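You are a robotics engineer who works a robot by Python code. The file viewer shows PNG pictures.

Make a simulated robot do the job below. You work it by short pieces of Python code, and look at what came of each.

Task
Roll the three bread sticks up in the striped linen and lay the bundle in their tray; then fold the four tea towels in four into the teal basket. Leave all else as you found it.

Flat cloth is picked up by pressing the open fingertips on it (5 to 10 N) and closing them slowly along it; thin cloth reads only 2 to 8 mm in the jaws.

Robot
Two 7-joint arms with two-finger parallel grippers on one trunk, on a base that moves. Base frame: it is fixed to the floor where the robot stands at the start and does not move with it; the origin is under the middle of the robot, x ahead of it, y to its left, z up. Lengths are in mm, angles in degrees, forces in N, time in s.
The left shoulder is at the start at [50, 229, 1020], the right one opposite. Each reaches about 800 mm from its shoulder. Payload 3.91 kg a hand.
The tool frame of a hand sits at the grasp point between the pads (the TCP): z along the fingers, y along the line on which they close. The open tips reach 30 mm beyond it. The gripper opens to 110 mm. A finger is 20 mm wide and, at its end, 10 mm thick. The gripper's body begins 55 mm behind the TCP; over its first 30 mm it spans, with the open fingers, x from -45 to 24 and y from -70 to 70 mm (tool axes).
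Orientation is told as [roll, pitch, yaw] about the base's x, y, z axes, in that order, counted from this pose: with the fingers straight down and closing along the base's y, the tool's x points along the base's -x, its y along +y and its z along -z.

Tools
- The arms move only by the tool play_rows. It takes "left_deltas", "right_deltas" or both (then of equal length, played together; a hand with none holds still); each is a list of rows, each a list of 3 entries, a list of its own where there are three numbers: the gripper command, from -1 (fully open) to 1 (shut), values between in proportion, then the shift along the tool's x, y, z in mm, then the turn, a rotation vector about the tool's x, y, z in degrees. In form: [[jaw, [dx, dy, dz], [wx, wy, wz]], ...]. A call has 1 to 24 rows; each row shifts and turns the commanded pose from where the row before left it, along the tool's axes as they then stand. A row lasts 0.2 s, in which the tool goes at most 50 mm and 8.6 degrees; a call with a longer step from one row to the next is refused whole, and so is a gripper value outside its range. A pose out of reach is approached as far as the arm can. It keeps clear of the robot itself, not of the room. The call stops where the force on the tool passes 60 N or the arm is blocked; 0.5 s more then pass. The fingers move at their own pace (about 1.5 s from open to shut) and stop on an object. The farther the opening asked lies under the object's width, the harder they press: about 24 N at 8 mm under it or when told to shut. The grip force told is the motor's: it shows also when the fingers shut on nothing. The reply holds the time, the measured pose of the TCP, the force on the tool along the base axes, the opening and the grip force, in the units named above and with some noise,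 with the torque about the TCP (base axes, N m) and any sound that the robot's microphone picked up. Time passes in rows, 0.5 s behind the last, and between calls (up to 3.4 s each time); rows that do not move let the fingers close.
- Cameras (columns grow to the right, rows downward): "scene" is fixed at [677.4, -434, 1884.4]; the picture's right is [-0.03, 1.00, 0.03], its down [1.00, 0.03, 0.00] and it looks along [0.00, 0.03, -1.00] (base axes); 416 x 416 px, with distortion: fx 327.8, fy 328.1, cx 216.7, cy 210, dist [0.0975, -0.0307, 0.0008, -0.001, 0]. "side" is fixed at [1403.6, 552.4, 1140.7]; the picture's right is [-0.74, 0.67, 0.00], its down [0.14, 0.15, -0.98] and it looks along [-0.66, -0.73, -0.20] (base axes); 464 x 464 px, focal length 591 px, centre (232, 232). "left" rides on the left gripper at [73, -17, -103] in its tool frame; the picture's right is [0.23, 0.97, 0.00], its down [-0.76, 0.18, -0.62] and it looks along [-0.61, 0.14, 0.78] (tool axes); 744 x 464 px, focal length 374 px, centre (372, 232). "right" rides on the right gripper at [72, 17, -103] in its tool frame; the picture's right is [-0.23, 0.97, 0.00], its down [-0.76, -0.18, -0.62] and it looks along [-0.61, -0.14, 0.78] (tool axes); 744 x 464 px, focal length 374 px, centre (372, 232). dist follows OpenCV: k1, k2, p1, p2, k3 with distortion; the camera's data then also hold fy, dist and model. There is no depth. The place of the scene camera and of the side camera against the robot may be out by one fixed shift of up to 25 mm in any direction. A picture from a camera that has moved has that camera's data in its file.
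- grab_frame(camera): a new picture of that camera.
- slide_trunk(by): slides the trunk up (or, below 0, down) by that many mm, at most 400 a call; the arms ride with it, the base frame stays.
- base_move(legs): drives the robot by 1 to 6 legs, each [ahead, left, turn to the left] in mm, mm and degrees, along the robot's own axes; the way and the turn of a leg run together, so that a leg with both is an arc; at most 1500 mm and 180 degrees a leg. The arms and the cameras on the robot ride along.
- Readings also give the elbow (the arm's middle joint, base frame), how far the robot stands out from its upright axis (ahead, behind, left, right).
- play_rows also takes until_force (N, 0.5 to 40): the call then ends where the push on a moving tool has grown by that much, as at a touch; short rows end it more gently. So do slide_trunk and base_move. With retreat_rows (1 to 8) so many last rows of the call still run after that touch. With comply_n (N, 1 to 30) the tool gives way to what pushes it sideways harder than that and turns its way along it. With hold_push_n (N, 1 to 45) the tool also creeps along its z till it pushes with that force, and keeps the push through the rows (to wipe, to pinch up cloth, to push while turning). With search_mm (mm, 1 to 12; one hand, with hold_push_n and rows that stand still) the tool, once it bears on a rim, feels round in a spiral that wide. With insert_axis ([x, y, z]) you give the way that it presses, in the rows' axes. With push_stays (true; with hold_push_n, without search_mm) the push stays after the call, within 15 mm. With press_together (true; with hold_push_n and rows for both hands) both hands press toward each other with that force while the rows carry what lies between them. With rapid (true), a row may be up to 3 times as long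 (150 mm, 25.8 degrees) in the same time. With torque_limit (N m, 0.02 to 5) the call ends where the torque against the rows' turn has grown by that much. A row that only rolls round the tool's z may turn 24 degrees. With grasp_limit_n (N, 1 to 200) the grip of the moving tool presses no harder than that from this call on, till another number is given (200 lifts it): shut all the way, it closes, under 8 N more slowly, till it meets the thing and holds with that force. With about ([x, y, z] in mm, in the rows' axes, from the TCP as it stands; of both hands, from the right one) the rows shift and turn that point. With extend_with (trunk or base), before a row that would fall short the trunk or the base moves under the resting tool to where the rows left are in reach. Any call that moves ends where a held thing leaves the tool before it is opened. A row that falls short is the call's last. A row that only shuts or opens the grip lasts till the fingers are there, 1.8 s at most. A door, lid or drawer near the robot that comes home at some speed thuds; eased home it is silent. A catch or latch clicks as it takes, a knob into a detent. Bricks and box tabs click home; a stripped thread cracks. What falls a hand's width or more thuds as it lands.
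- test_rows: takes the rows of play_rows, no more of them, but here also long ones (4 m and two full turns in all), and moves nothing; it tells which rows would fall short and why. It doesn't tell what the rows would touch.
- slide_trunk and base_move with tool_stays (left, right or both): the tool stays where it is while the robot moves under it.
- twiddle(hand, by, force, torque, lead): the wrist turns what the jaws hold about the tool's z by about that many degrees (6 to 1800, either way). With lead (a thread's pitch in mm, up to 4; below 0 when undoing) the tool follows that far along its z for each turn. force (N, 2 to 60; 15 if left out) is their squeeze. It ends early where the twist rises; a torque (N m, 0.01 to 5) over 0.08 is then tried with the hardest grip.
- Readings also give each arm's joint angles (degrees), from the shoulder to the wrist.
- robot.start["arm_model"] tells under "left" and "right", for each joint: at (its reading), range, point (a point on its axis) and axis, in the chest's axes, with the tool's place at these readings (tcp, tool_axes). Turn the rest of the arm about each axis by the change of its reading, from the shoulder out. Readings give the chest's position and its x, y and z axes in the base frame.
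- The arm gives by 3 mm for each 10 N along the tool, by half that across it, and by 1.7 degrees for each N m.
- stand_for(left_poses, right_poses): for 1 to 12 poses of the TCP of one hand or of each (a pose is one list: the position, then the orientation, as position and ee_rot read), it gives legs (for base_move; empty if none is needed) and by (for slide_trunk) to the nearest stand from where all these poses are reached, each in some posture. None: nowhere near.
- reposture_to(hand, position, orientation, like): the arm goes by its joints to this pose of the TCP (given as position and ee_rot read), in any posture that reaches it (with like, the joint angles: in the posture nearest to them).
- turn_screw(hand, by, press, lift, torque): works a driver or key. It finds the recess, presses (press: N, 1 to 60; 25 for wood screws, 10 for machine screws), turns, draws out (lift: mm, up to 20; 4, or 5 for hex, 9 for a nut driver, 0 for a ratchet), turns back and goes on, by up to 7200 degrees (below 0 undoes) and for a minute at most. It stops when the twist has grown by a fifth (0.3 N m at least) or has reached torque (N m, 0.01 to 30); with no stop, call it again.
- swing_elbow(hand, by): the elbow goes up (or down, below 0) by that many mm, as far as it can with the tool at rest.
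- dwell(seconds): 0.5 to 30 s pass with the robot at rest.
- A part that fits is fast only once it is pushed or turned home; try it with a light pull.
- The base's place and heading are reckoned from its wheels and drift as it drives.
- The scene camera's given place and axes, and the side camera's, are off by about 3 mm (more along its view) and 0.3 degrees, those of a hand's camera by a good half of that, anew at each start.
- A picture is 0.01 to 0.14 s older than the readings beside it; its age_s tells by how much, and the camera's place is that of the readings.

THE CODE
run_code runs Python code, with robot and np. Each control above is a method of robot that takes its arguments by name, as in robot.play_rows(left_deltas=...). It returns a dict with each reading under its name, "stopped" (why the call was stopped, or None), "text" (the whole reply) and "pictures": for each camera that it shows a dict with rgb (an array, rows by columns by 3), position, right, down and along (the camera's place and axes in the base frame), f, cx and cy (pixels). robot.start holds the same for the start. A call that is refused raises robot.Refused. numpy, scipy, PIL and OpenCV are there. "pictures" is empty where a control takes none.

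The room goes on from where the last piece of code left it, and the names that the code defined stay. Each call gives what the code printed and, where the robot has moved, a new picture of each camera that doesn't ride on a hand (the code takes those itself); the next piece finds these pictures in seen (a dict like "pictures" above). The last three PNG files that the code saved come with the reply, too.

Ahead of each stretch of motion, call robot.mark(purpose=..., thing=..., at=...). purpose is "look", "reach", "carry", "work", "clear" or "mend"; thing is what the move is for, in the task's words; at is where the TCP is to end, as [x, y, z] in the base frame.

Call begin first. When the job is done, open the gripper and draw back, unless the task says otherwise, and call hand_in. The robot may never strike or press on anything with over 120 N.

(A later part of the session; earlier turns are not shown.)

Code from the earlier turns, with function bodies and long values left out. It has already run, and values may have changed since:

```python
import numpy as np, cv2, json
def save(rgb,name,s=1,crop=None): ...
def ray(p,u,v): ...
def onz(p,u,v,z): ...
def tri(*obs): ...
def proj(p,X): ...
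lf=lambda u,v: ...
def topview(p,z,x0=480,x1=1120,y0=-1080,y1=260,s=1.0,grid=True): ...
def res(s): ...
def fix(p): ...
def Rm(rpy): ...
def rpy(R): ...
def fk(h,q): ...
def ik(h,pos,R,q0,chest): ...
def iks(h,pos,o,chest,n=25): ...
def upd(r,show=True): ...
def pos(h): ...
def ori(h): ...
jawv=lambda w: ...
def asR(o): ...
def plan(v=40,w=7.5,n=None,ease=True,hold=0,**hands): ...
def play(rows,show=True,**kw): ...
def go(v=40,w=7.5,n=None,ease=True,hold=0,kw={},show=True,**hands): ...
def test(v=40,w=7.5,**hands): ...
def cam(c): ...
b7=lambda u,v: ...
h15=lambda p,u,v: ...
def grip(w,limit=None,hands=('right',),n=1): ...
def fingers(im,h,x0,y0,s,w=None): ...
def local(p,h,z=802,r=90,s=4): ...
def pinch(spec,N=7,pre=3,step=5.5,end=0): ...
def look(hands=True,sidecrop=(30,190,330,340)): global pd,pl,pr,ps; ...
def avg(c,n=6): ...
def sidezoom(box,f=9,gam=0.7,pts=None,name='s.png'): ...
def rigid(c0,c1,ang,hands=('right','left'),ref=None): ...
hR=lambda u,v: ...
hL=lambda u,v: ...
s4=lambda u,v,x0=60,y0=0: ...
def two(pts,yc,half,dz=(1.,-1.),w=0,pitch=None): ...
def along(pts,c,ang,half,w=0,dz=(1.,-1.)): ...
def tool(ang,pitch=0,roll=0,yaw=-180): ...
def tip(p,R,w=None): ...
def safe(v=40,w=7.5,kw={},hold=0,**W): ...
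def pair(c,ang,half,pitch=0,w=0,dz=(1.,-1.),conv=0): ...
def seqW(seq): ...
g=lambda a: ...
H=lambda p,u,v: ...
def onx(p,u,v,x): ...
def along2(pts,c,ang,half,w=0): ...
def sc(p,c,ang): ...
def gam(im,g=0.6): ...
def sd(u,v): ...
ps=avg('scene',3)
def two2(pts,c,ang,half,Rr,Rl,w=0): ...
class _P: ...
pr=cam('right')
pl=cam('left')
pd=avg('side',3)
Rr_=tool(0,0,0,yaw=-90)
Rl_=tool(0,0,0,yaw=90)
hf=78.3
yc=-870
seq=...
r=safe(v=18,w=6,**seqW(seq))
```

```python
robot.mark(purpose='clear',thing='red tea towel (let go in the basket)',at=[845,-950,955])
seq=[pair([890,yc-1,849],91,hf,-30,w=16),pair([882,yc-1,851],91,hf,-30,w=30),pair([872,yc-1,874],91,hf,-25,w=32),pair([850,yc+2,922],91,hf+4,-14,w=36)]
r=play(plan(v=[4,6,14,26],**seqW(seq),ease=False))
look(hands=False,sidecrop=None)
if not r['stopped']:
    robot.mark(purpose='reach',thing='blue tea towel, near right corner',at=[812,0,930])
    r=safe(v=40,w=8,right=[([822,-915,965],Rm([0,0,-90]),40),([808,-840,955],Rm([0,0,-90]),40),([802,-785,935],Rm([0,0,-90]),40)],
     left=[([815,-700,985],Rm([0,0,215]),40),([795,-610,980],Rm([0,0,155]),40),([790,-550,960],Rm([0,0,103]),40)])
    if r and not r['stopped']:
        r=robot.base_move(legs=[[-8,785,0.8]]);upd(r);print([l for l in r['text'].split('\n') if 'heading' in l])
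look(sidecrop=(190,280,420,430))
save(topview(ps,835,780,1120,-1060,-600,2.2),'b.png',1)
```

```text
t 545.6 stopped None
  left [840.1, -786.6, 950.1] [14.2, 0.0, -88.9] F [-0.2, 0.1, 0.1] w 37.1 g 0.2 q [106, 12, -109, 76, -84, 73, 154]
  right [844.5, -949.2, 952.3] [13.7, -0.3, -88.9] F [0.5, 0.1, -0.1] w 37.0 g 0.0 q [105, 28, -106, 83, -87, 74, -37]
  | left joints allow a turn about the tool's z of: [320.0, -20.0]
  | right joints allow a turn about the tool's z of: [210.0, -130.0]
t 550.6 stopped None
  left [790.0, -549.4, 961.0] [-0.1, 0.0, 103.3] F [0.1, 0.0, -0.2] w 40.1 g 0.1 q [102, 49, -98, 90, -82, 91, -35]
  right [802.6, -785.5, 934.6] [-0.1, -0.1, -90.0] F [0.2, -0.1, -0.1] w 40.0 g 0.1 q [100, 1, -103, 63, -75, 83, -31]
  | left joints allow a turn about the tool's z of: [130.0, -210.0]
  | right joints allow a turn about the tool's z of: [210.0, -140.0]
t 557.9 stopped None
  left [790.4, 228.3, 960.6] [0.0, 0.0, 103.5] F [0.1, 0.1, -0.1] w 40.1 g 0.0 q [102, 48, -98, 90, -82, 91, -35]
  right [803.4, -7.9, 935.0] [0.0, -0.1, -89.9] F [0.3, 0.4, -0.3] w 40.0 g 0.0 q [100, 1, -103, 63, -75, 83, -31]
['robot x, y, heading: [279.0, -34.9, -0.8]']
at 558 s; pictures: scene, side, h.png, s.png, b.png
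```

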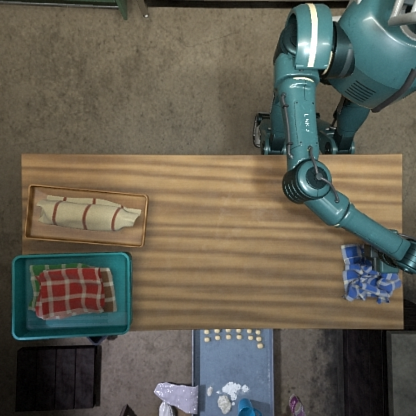

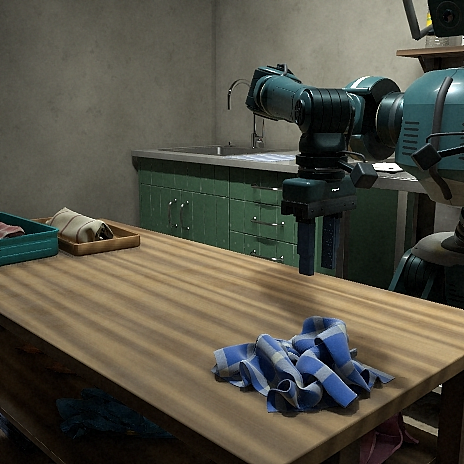

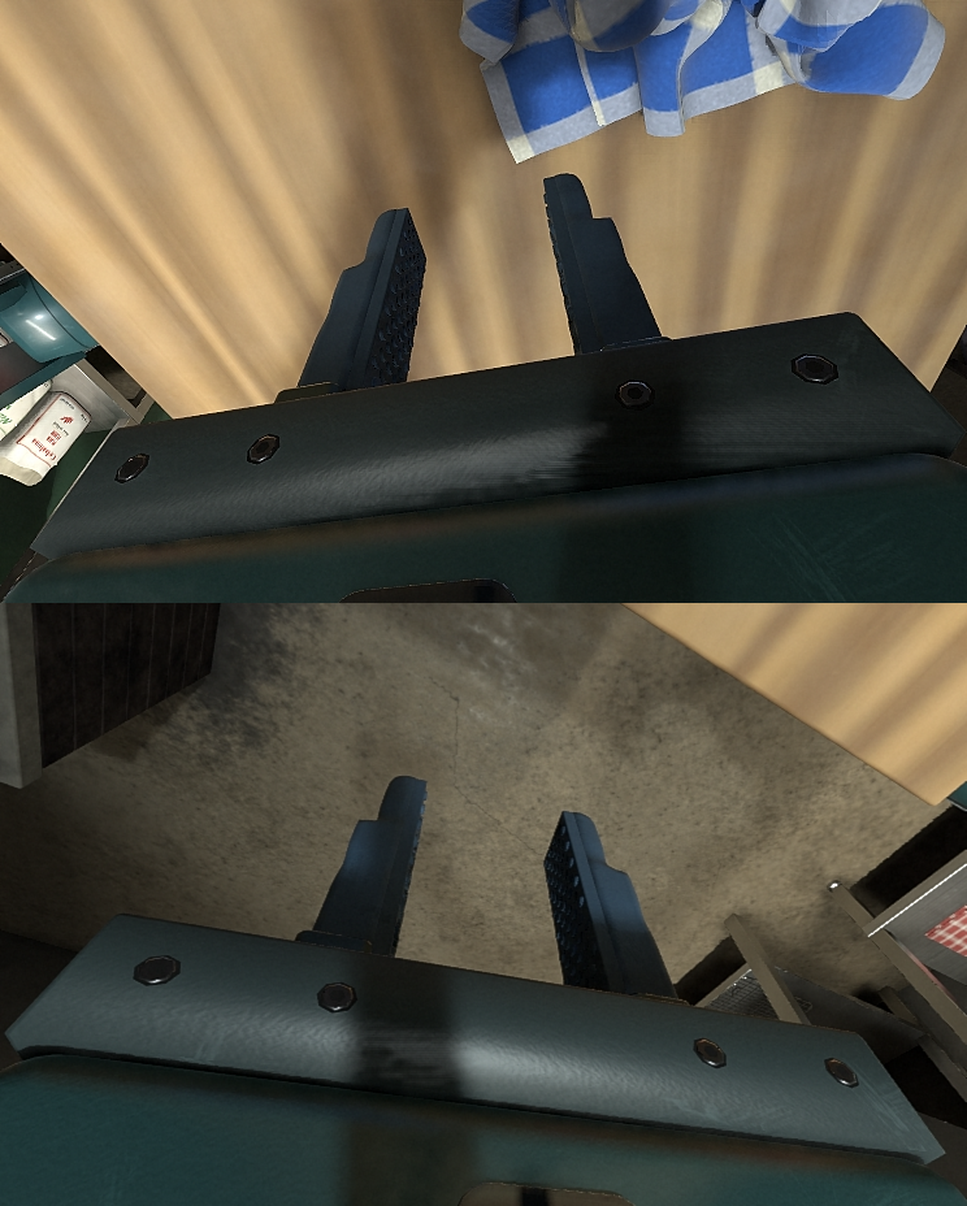

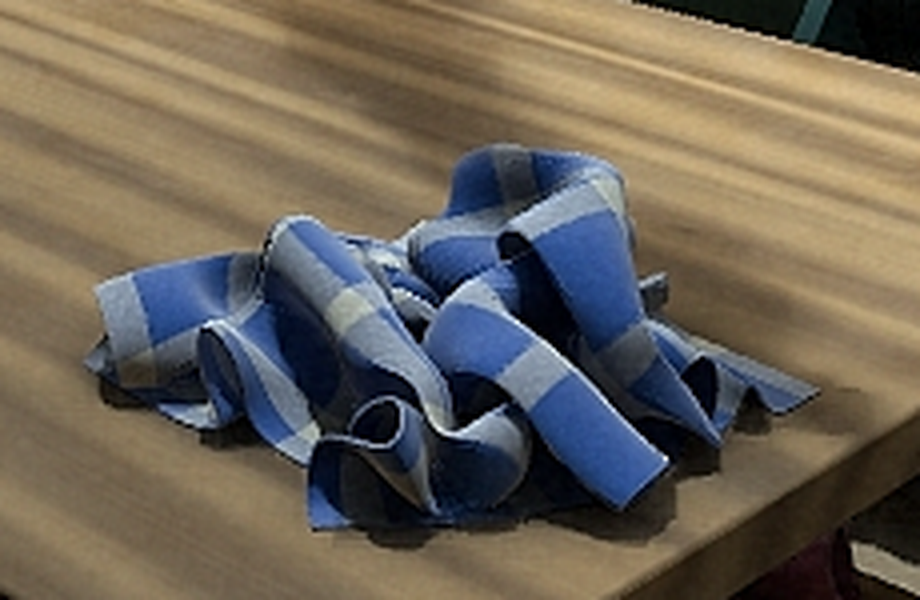

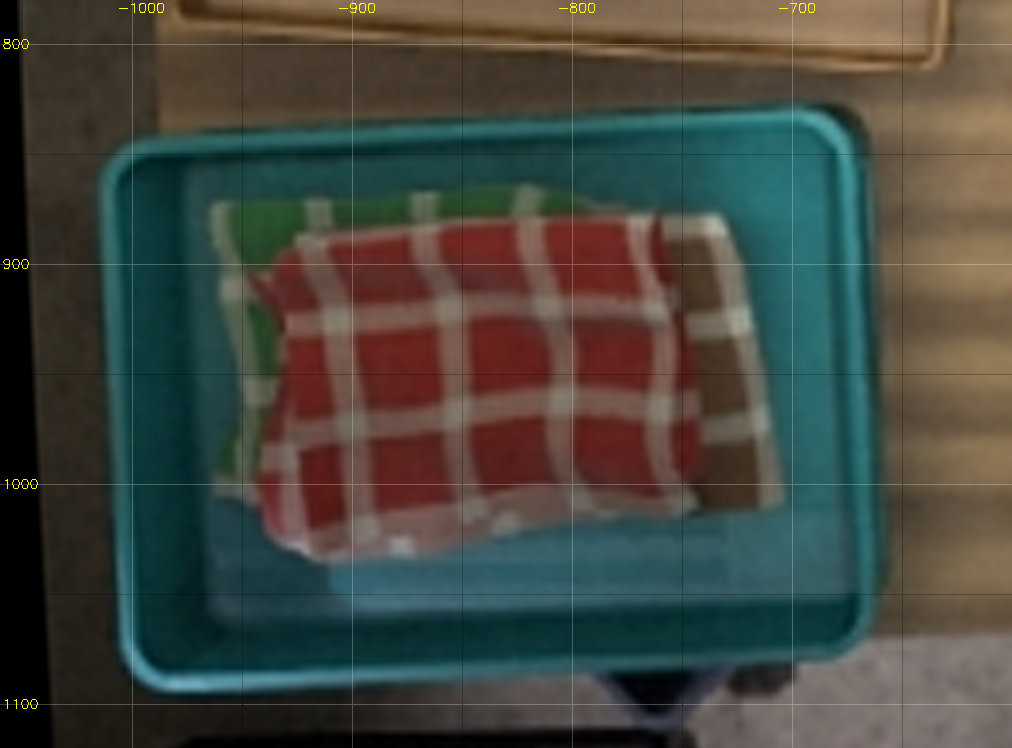

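```python
for uv in [(518,163),(481,65),(603,125),(643,108)]: print(uv,onz(*hR(*uv),802).round(1))
print('table corner',onz(*hL(935,805),801).round(0),onz(*hL(625,605),801).round(0))
save(topview(pr,802,780,960,-50,70,5),'a.png',1)
```

```text
(518, 163) [815.7 -35.4 802. ]
(481, 65) [807.8  13.4 802. ]
(603, 125) [859.1 -25.8 802. ]
(643, 108) [878.1 -22.  802. ]
table corner [525. 161. 801.] [752. 161. 801.]
at 558 s; pictures: a.png
```

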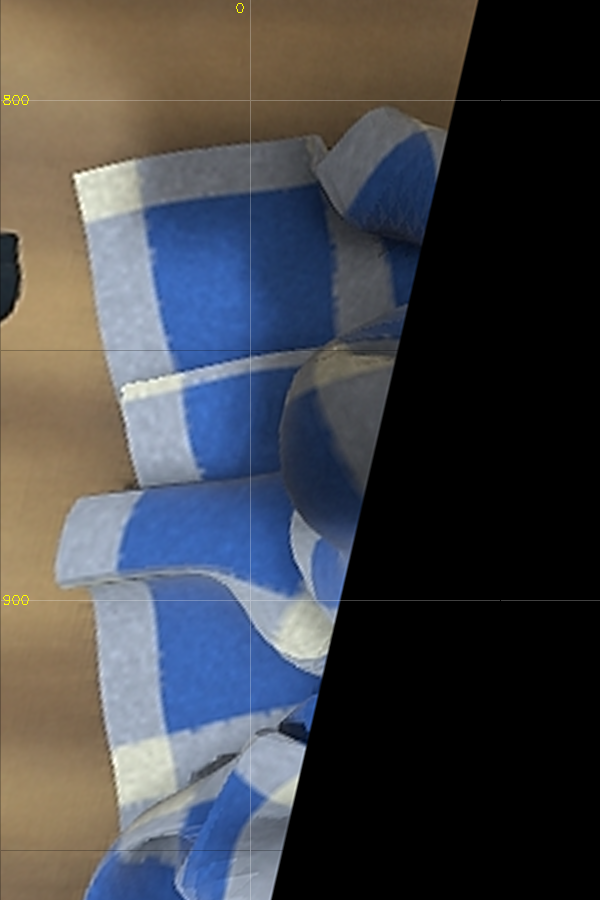

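```python
robot.mark(purpose='reach',thing='blue tea towel, near right corner',at=[827,-11,833])
ab=10.5;ub=np.array([np.cos(np.radians(ab)),np.sin(np.radians(ab)),0]);vb=np.array([-ub[1],ub[0],0])
P=np.array([815,-35,0])+18.5*ub+20*vb
r=safe(v=22,right=[(P+[-3,-2,875],Rm([0,0,-82]),33),(P+[0,0,835.5],Rm([0,0,-90+ab]),33)],left=[([792,235,955],Rm([0,0,96]),38),([794,236,950],Rm([0,0,93]),38)])
p0=cam('right')
if r and not r['stopped']: r=pinch(dict(right=-5*ub),N=9,pre=4)
pr=cam('right');save(np.vstack([p0['rgb'][:300],pr['rgb'][:300]]),'h.png',1.3)
```

```text
t 559.7 stopped None
  left [793.7, 235.6, 949.8] [-0.1, 0.1, 92.9] F [0.3, 0.2, 0.1] w 37.1 g 0.0 q [100, 49, -98, 89, -84, 90, -47]
  right [829.7, -11.9, 835.8] [-0.2, -0.1, -79.5] F [0.1, 0.2, 0.1] w 33.0 g 0.1 q [89, -3, -107, 51, -80, 77, -48]
  | left joints allow a turn about the tool's z of: [120.0, -220.0]
  | right joints allow a turn about the tool's z of: [220.0, -120.0]
t 562.6 stopped None
  left [793.3, 235.4, 950.1] [-0.1, 0.1, 92.9] F [0.1, 0.2, 0.0] w 37.1 g 0.0 q [100, 49, -98, 89, -84, 90, -47]
  right [826.7, -12.8, 833.4] [0.8, -0.2, -79.6] F [2.8, 0.2, 9.0] w 2.6 g 8.1 q [89, -2, -107, 53, -81, 75, -47]
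  | right joints allow a turn about the tool's z of: [220.0, -120.0]
at 563 s; pictures: scene, side, h.png
```

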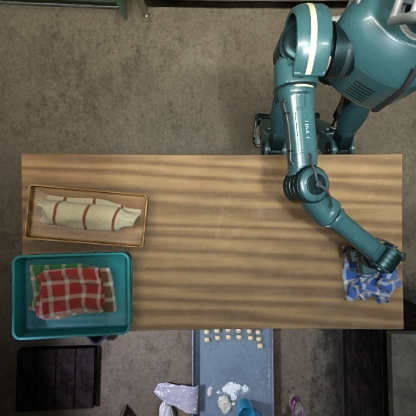

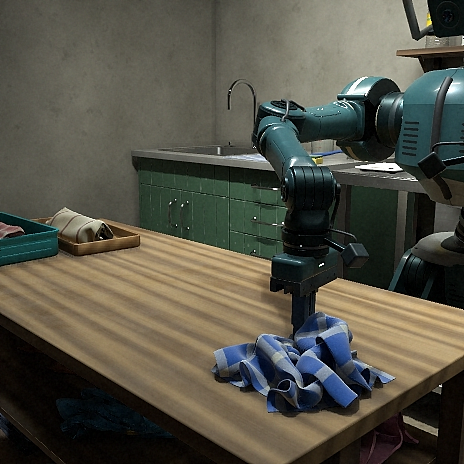

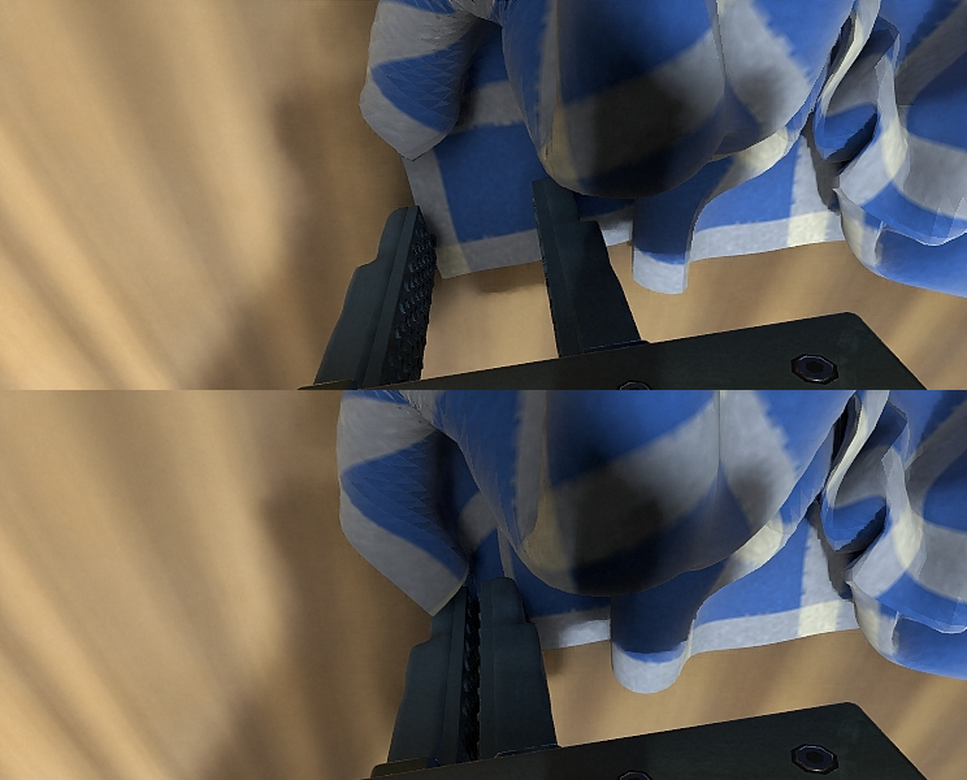

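```python
robot.mark(purpose='work',thing='blue tea towel (draw the near hem straight)',at=[812,-112,870])
r=safe(v=20,right=[tip([822,-38,820],tool(7,0,3,yaw=-90),0),tip([812,-106,838],tool(0,0,12,yaw=-90),0)],
     left=[([805,200,940],Rm([0,0,92]),38),([832,116,912],Rm([0,0,90]),38)])
look(sidecrop=(190,280,420,430))
save(local(pl,'left',803,r=90,s=4.5),'a.png',1)
```

```text
t 564.9 stopped None
  left [832.1, 115.9, 911.6] [0.3, -0.1, 90.4] F [0.2, 0.3, -0.1] w 37.1 g 0.0 q [94, 29, -97, 76, -85, 86, -42]
  right [809.9, -112.4, 862.2] [-0.8, 12.0, -89.9] F [0.2, 0.1, 0.1] w 2.4 g 7.0 q [91, 24, -103, 77, -78, 70, -40]
  | left joints allow a turn about the tool's z of: [130.0, -210.0]
  | right joints allow a turn about the tool's z of: [230.0, -130.0]
at 565 s; pictures: scene, side, h.png, s.png, a.png
```

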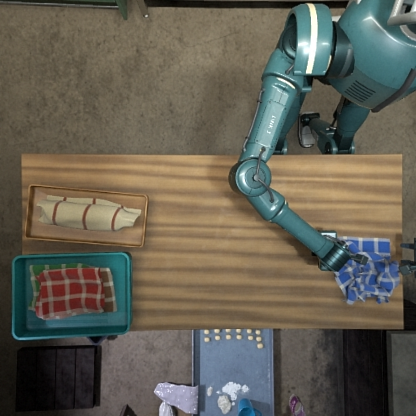

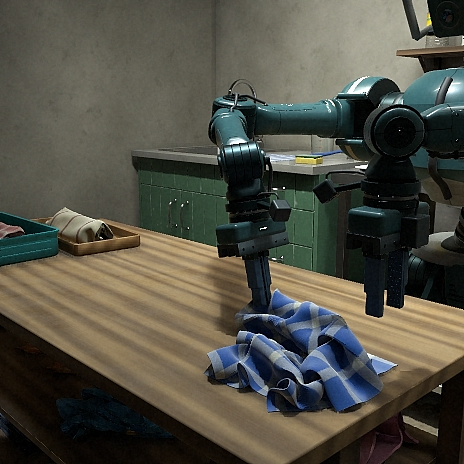

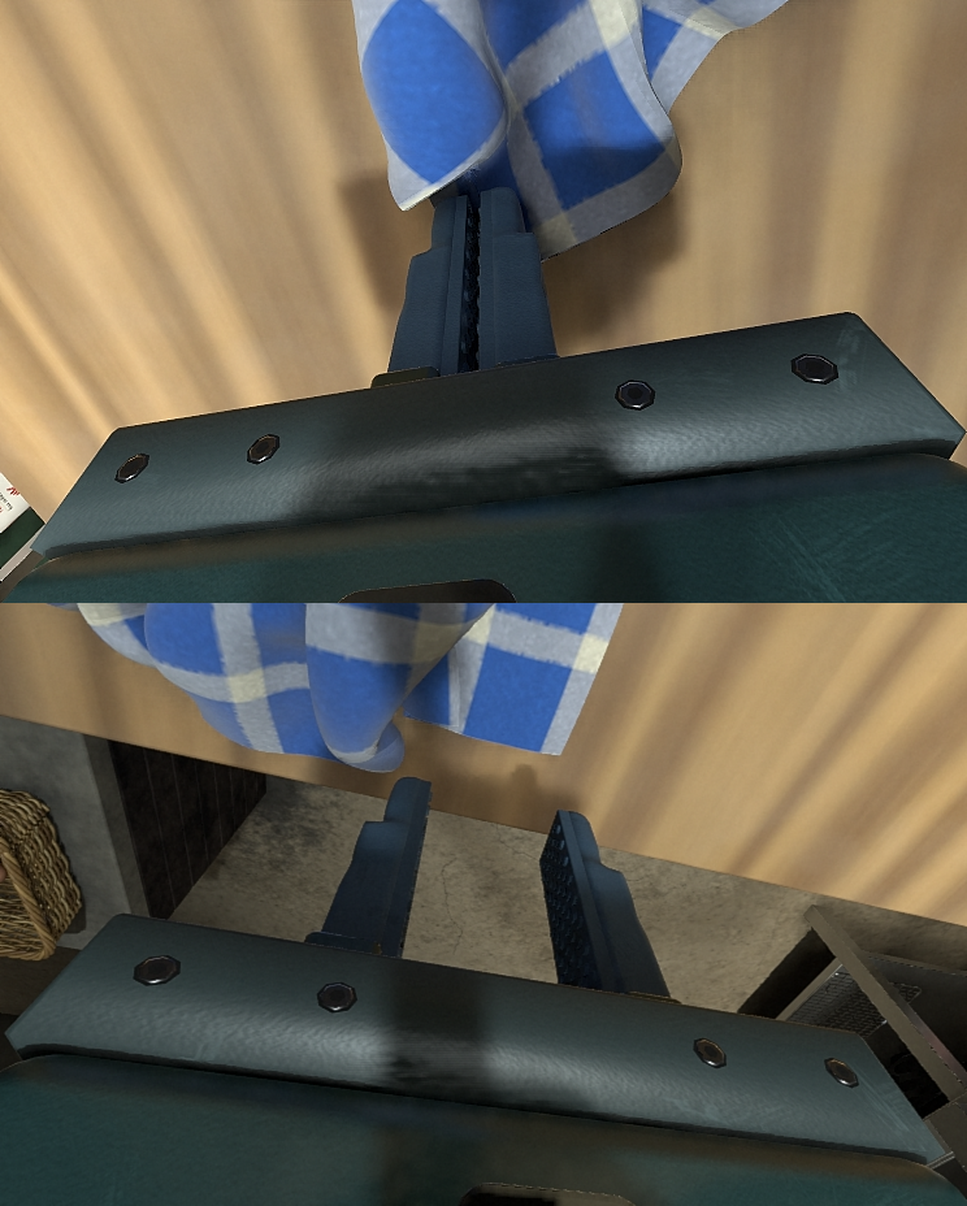

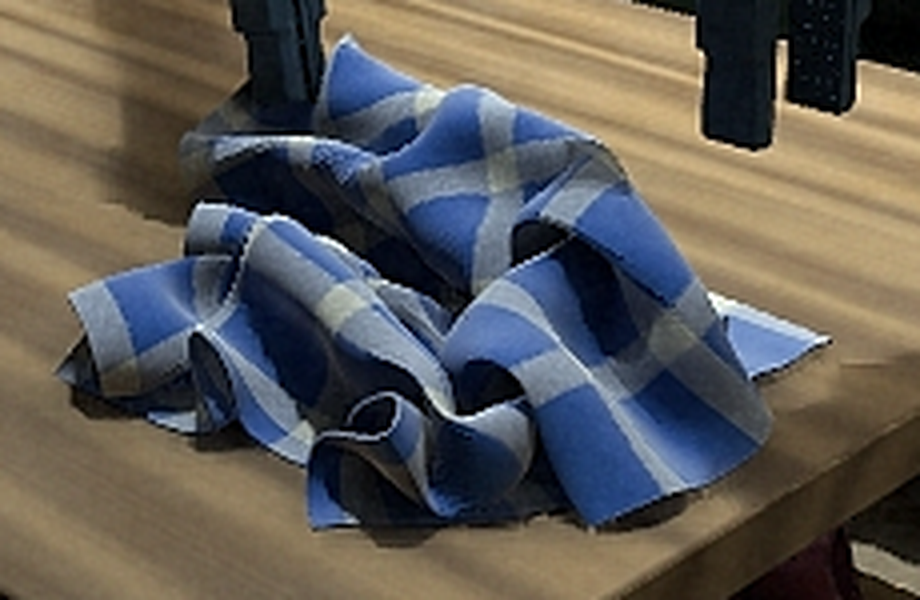

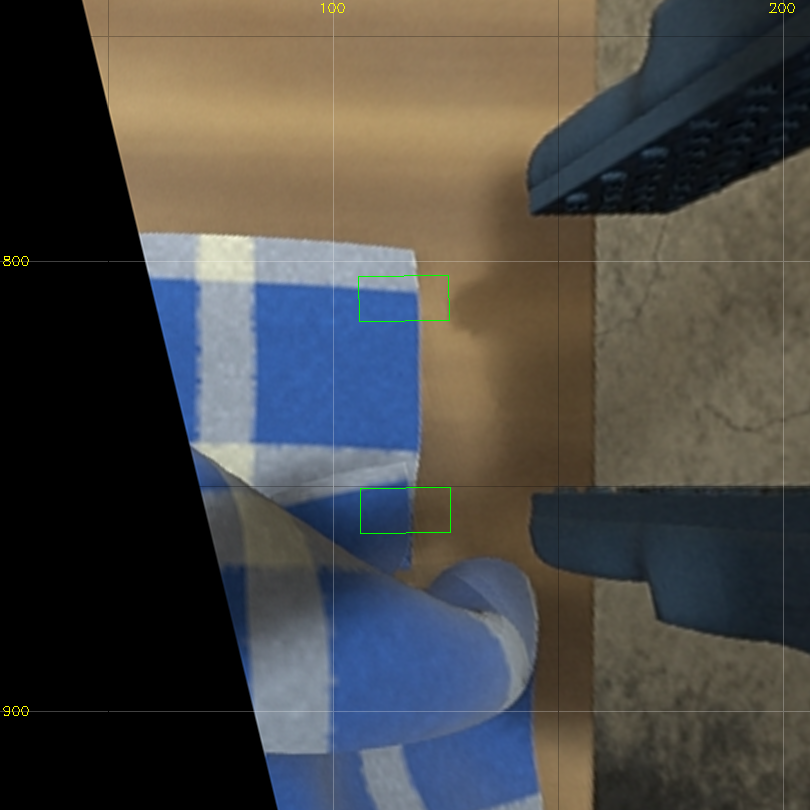

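```python
robot.mark(purpose='reach',thing='blue tea towel, near left corner',at=[815,98,831])
r=safe(v=20,left=[([816,101,866],Rm([0,0,89]),35),([818,98,833.5],Rm([0,0,88]),35)])
p0=cam('left')
if r and not r['stopped']: r=pinch(dict(left=[-4,0,0]),N=9,pre=4)
pl=cam('left');save(np.vstack([p0['rgb'][:300],pl['rgb'][:300]]),'h.png',1.3)
```

```text
t 566.8 stopped None
  left [819.0, 98.0, 833.5] [-0.2, 0.2, 87.7] F [0.1, 0.2, -0.1] w 34.1 g 0.0 q [87, 27, -101, 77, -90, 77, -41]
  right [810.0, -112.4, 862.1] [-0.8, 12.0, -89.9] F [0.2, 0.2, 0.1] w 2.4 g 7.3 q [91, 23, -103, 77, -78, 69, -40]
  | left joints allow a turn about the tool's z of: [130.0, -210.0]
t 570.4 stopped None
  left [816.0, 97.8, 830.0] [-0.5, 0.3, 87.7] F [1.4, -0.6, 8.3] w 8.8 g 16.6 q [87, 27, -101, 78, -90, 76, -40]
  right [810.3, -112.4, 862.8] [-0.8, 12.0, -89.9] F [0.3, 0.2, 0.0] w 2.4 g 7.1 q [91, 23, -103, 77, -78, 69, -40]
  | left joints allow a turn about the tool's z of: [130.0, -210.0]
at 570 s; pictures: scene, side, h.png
```

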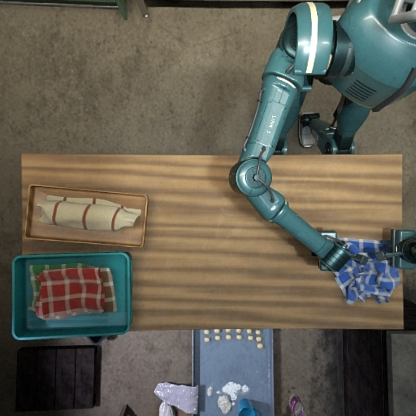

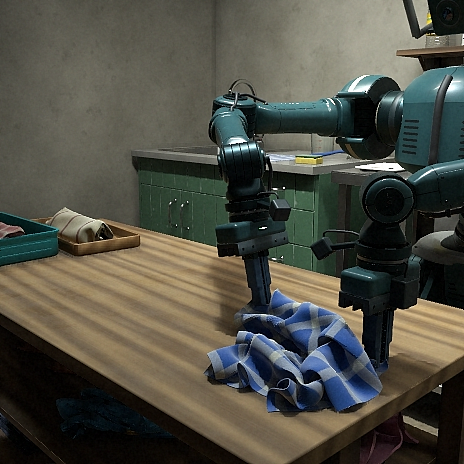

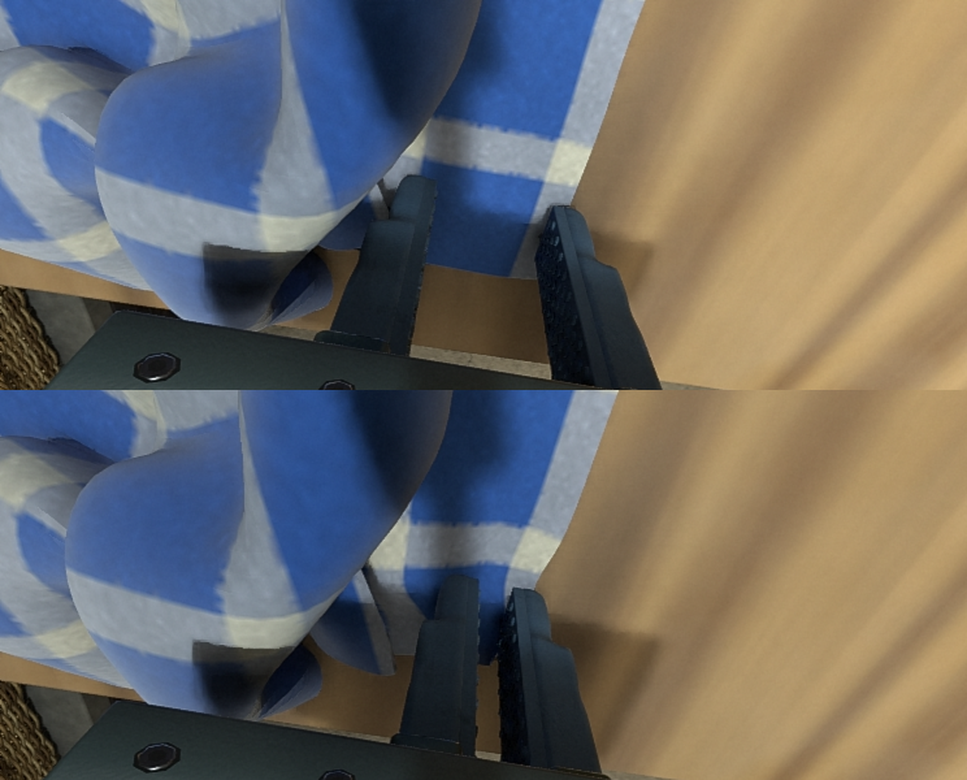

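```python
robot.mark(purpose='work',thing='blue tea towel (lift and spread by two corners)',at=[600,-170,1235])
r=safe(v=[5,20],right=[tip([810,-107,838],tool(0,0,11,yaw=-90),0),tip([790,-125,880],tool(0,0,2,yaw=-90),0)],left=[([815,98,840],None,0),([790,96,908],Rm([0,0,90]),0)])
if r and r['left_width']>1.5 and r['right_width']>1.5:
    yc=-50
    B=two([(720,1010)],-30,115);C=two([(640,1150)],-45,118);D=two([(602,1208)],yc,120)
    r=safe(v=26,**{h:B[h]+C[h]+D[h] for h in B})
look(hands=False,sidecrop=None)
save(gam(pd['rgb'],0.8),'s.png',3,(200,20,464,380))
```

```text
t 572.5 stopped None
  left [789.1, 96.6, 902.9] [0.4, -0.2, 89.9] F [0.0, -0.1, -0.3] w 1.6 g 23.5 q [94, 31, -98, 87, -86, 84, -33]
  right [790.8, -126.8, 909.4] [0.1, 2.2, -90.2] F [0.0, 0.3, -0.2] w 2.4 g 6.8 q [99, 24, -105, 84, -79, 78, -33]
  | left joints allow a turn about the tool's z of: [130.0, -200.0]
  | right joints allow a turn about the tool's z of: [210.0, -140.0]
t 576.4 stopped None
  left [600.7, 68.7, 1236.4] [-0.1, 0.2, 90.3] F [0.1, -0.4, -0.5] w 1.6 g 23.7 q [141, 31, -91, 95, -42, 108, -16]
  right [602.1, -169.3, 1239.6] [-0.2, -0.1, -90.1] F [0.1, 0.5, -0.5] w 2.4 g 6.6 q [145, 34, -96, 95, -41, 109, -23]
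  | left joints allow a turn about the tool's z of: [160.0, -210.0]
  | right joints allow a turn about the tool's z of: [210.0, -150.0]
at 577 s; pictures: scene, side, s.png
```

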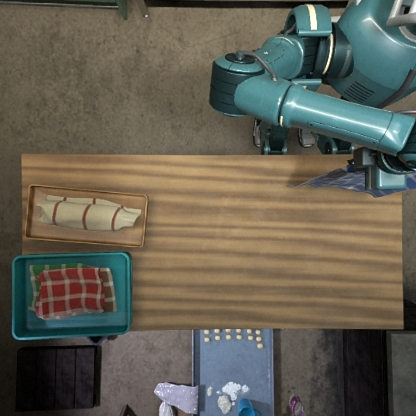

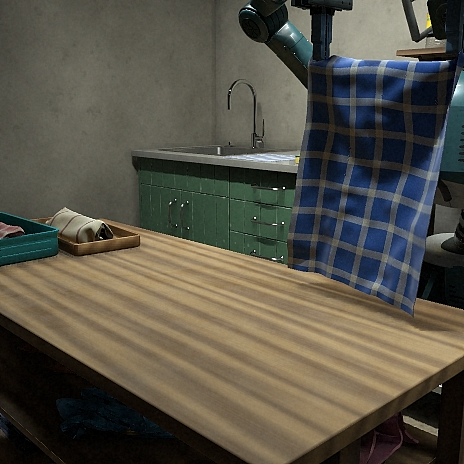

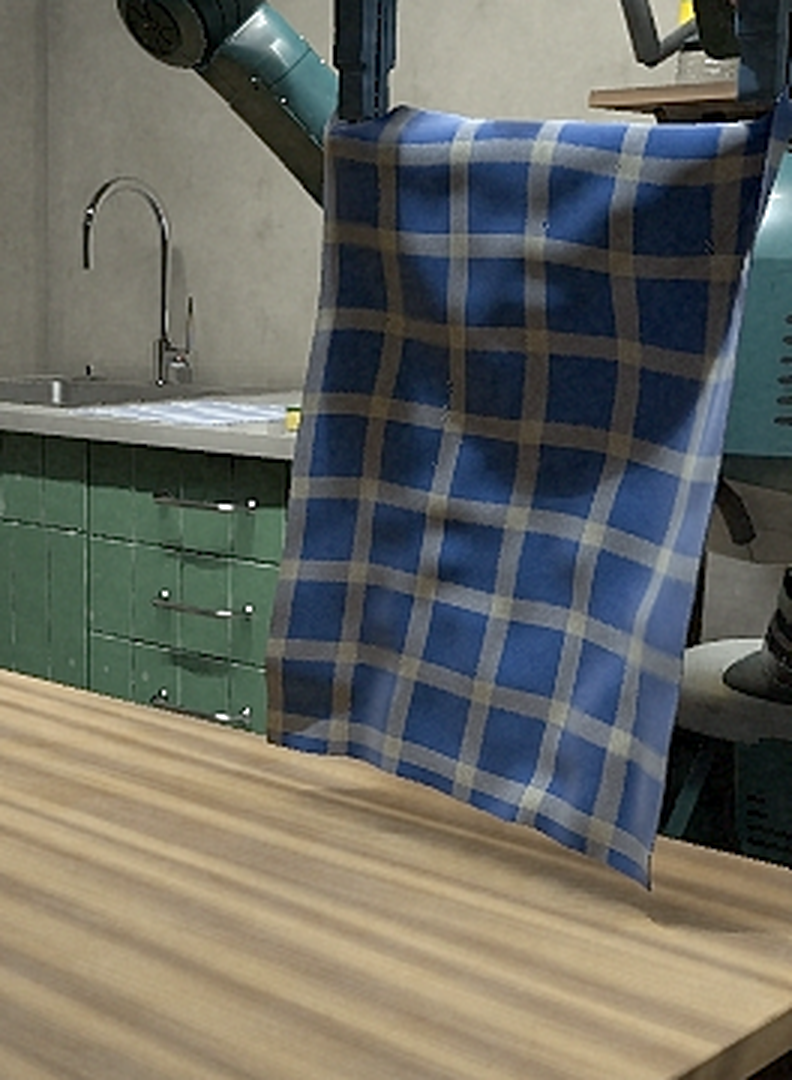

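```python
pd=avg('side',3);pl=cam('left');pr=cam('right')
save(gam(pd['rgb'],0.8),'s.png',3,(200,20,464,380))
save(np.vstack([pr['rgb'][:260,200:560],pl['rgb'][:260,200:560]]),'h.png',2.2)
for h,uv in(('right',(362,122)),('left',(768,118))):
    print(h,[onx(pd,200+uv[0]/3,20+uv[1]/3,x).round(0) for x in(570,580,590)])
```

```text
right [array([ 570., -148., 1210.]), array([ 580., -139., 1209.]), array([ 590., -131., 1208.])]
left [array([ 570.,  107., 1197.]), array([ 580.,  112., 1196.]), array([ 590.,  117., 1195.])]
at 579 s; pictures: s.png, h.png
```

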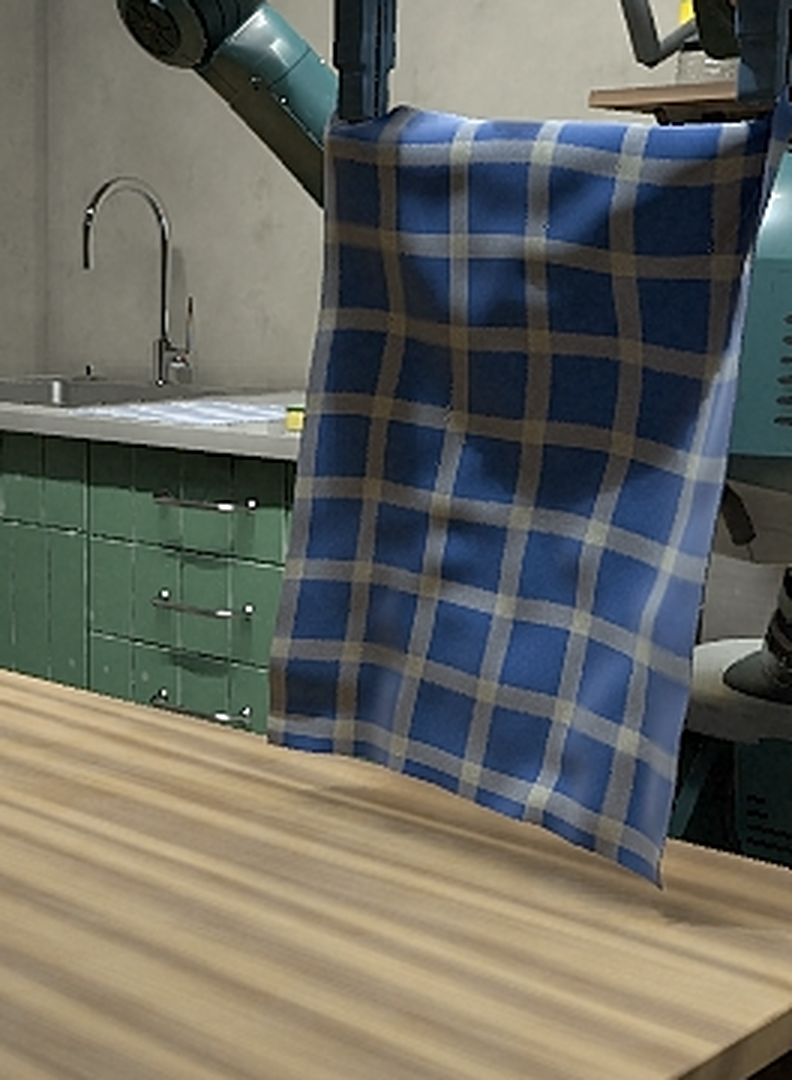

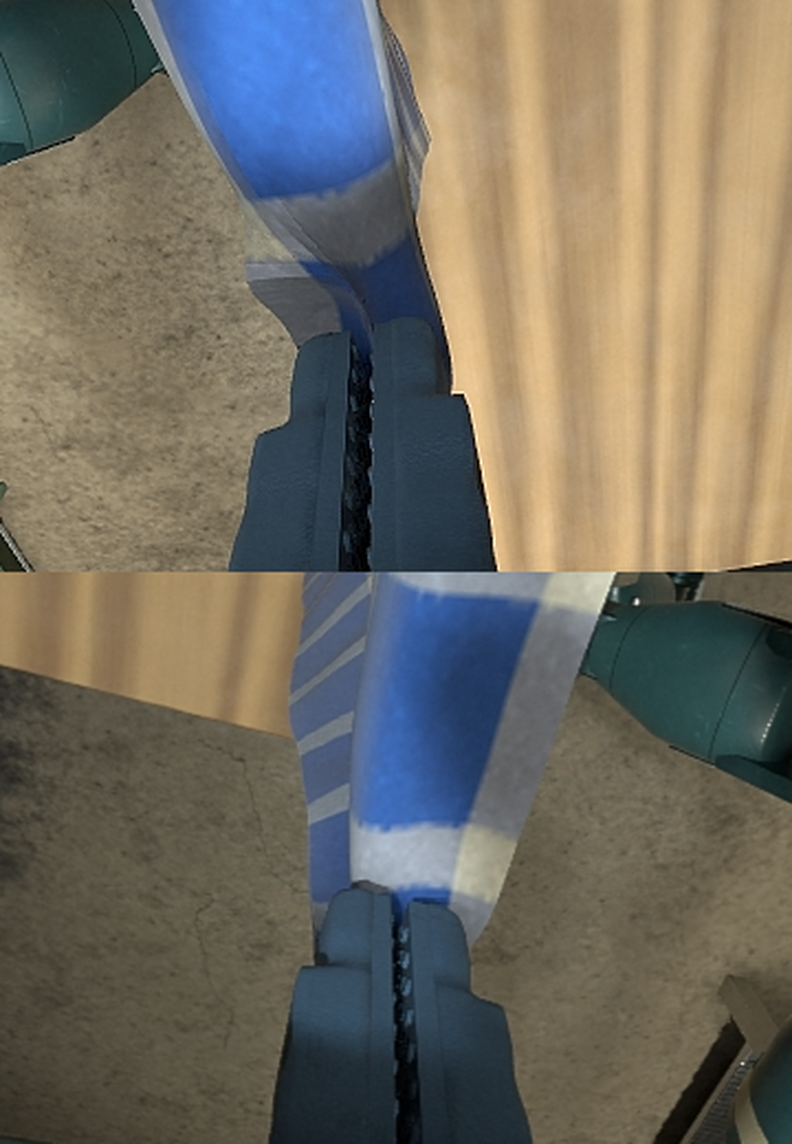

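```python
zz={}
for nm,uv in [('R',(270,742)),('M',(465,797)),('L',(662,888)),('Rb5',(295,487)),('Lb5',(705,570))]:
    X=onx(pd,200+uv[0]/3,20+uv[1]/3,578);zz[nm]=X[2];print(nm,X.round(0))
```

```text
R [ 578. -203.  822.]
M [578. -48. 819.]
L [578.  83. 798.]
Rb5 [ 578. -186.  991.]
Lb5 [578.  95. 973.]
at 579 s; pictures: none, as the robot has not moved
```

```python
robot.mark(purpose='work',thing='blue tea towel (lay its lower half flat)',at=[815,-170,1016])
r=safe(v=19,**two2([(606,400,0,-3),(618,390,0,-4),(646,376,0,-4),(692,341,0,-4),(815,188,0,-4)],[0,yc,0],0,119.3,Rr_,Rl_))
look(sidecrop=(164,130,464,370))
save(topview(ps,802,480,1000,-300,260,1.7),'b.png',1)
```

```text
t 583.5 stopped None
  left [816.2, 69.4, 1023.9] [-0.3, -0.5, 89.9] F [-0.3, -0.3, -0.1] w 1.6 g 24.3 q [113, 21, -106, 74, -68, 90, -40]
  right [815.8, -168.6, 1016.6] [-0.2, 0.1, -90.1] F [0.3, 0.5, -0.2] w 2.4 g 7.2 q [114, 23, -110, 74, -66, 87, -44]
  | left joints allow a turn about the tool's z of: [130.0, -230.0]
  | right joints allow a turn about the tool's z of: [230.0, -130.0]
at 584 s; pictures: scene, side, h.png, s.png, b.png
```

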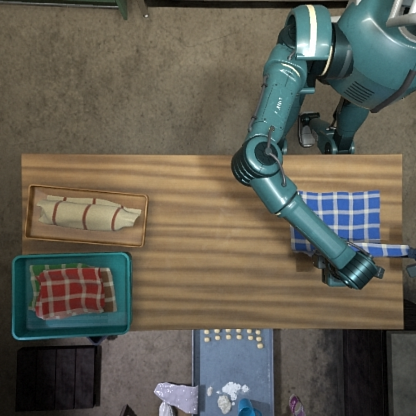

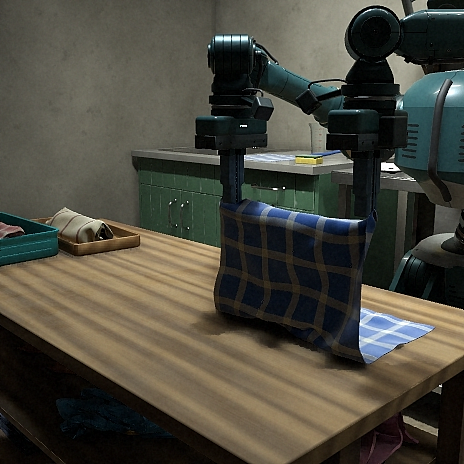

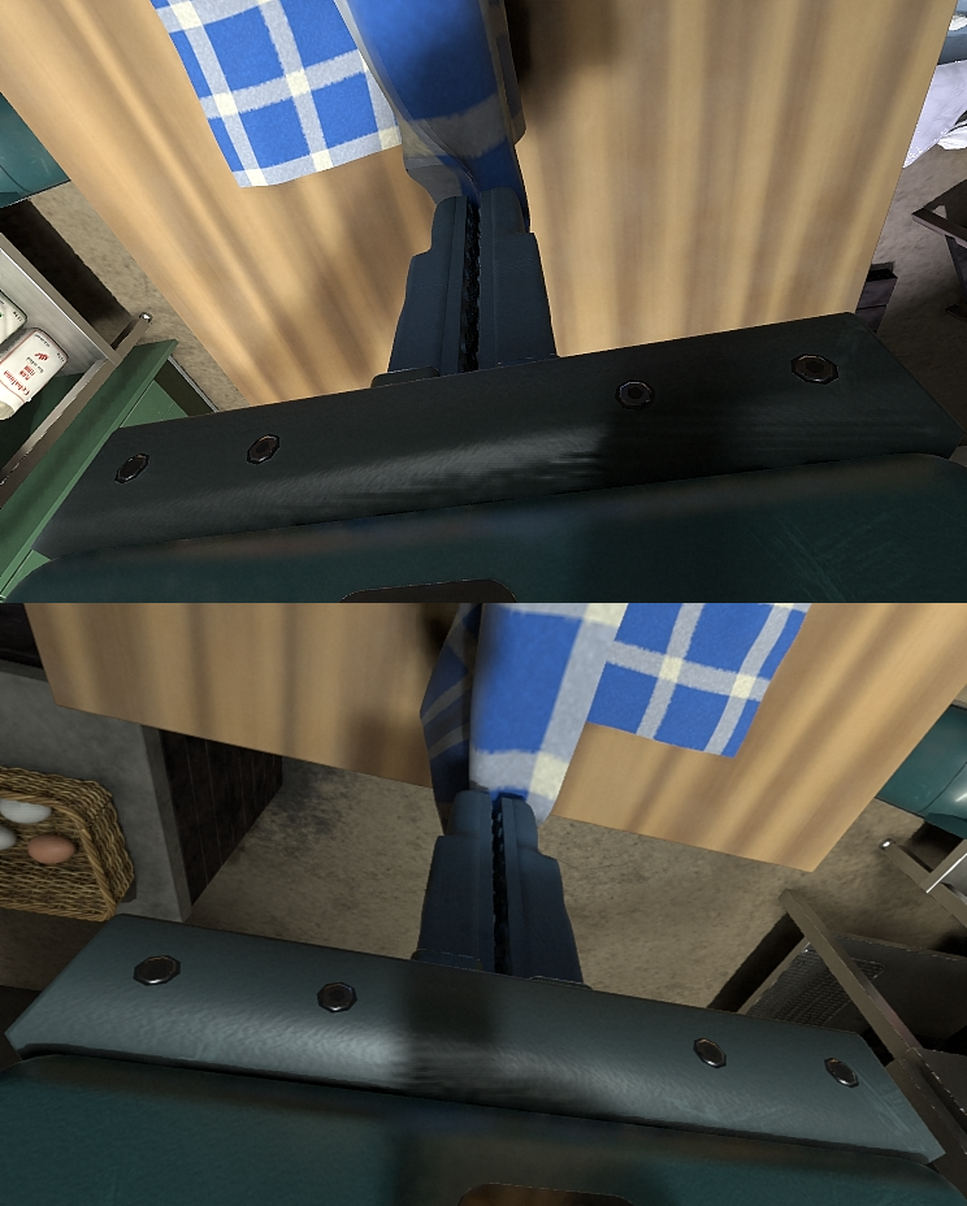

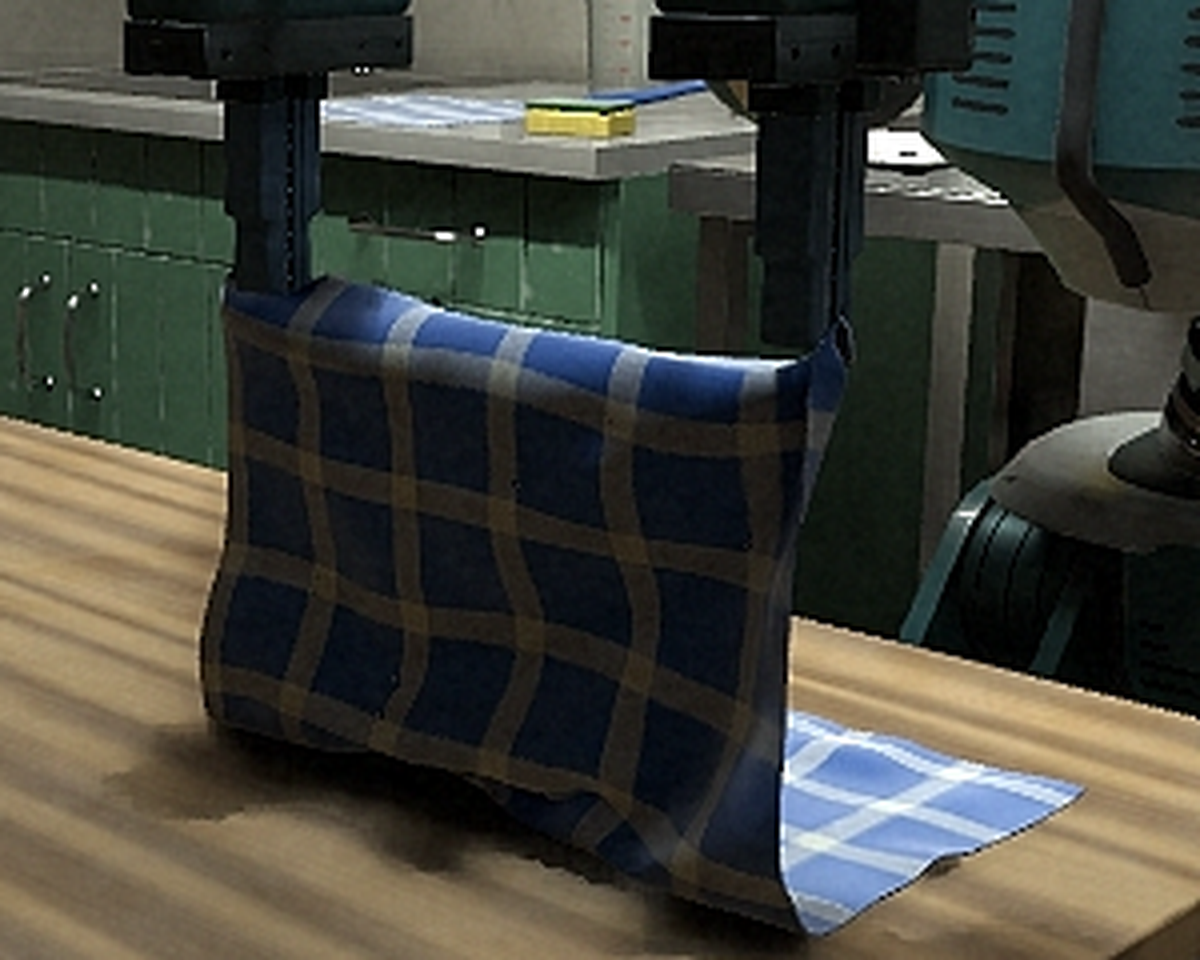

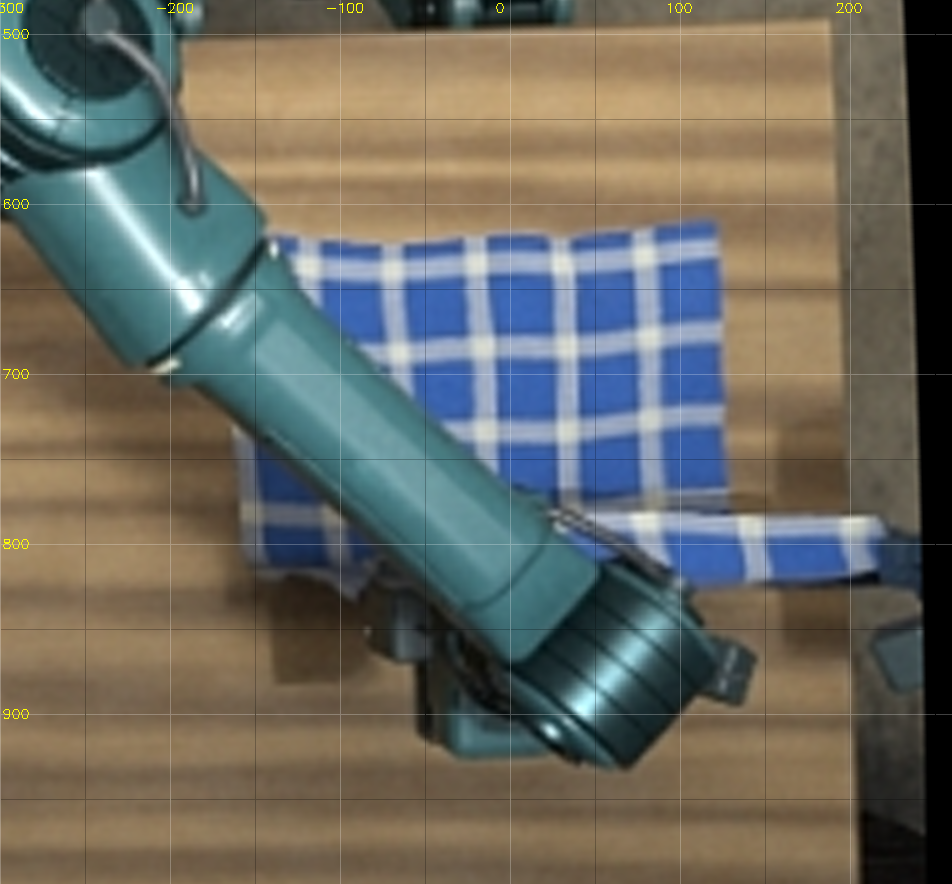

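```python
cr=onz(*hR(240,187),802);cl=onz(*hL(735,757),802)
er=onz(*hR(400,143),802);el=onz(*hL(588,722),802)
print(cr.round(1),cl.round(1),er.round(1),el.round(1))
hm=(cr+cl)/2;ah=np.degrees(np.arctan2(-(cl-cr)[0],(cl-cr)[1]));print(hm,ah,np.linalg.norm(cl-cr))
print([np.degrees(np.arctan2((e-c)[1],(e-c)[0])) for e,c in((er,cr),(el,cl))])
for h in('right','left'): print(h,sc(pos(h),hm,ah))
print('bend',onz(*hR(523,130),825).round(0),onz(*hL(421,715),825).round(0))
```

```text
[ 631.9 -202.8  802. ] [637.6  86.7 802. ] [ 752.  -198.6  802. ] [744.3  87.4 802. ]
[634.73375065 -58.0430893  802.        ] -1.1409352261544443 289.5291830287336
[np.float64(2.013757769550536), np.float64(0.37292999704813073)]
right [ 183.2 -106.9]
left [178.9 131. ]
bend [ 833. -200.  825.] [851. 100. 825.]
at 584 s; pictures: none, as the robot has not moved
```

```python
robot.mark(purpose='work',thing='blue tea towel (first fold, hem to hem)',at=[665,-170,838])
hb=np.array([635,-50.5,0]);ab=0.3
r=safe(v=20,**two2([(174,166,0,-4),(150,138,0,-4),(110,96,1,-3),(68,52,2,-2)],hb,ab,119.3,Rr_,Rl_))
look(sidecrop=(164,200,464,380))
save(topview(ps,805,570,870,-210,170,2.8),'b.png',1)
```

```text
t 586.7 stopped None
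  left [699.7, 68.7, 886.1] [0.3, 0.0, 90.0] F [0.0, -0.4, -0.1] w 1.6 g 24.0 q [106, 31, -114, 108, -81, 72, -17]
  right [705.8, -170.6, 881.3] [0.4, 0.2, -89.6] F [0.1, 0.7, -0.3] w 2.4 g 6.7 q [109, 34, -118, 108, -80, 68, -22]
  | left joints allow a turn about the tool's z of: [150.0, -200.0]
  | right joints allow a turn about the tool's z of: [200.0, -150.0]
at 587 s; pictures: scene, side, h.png, s.png, b.png
```

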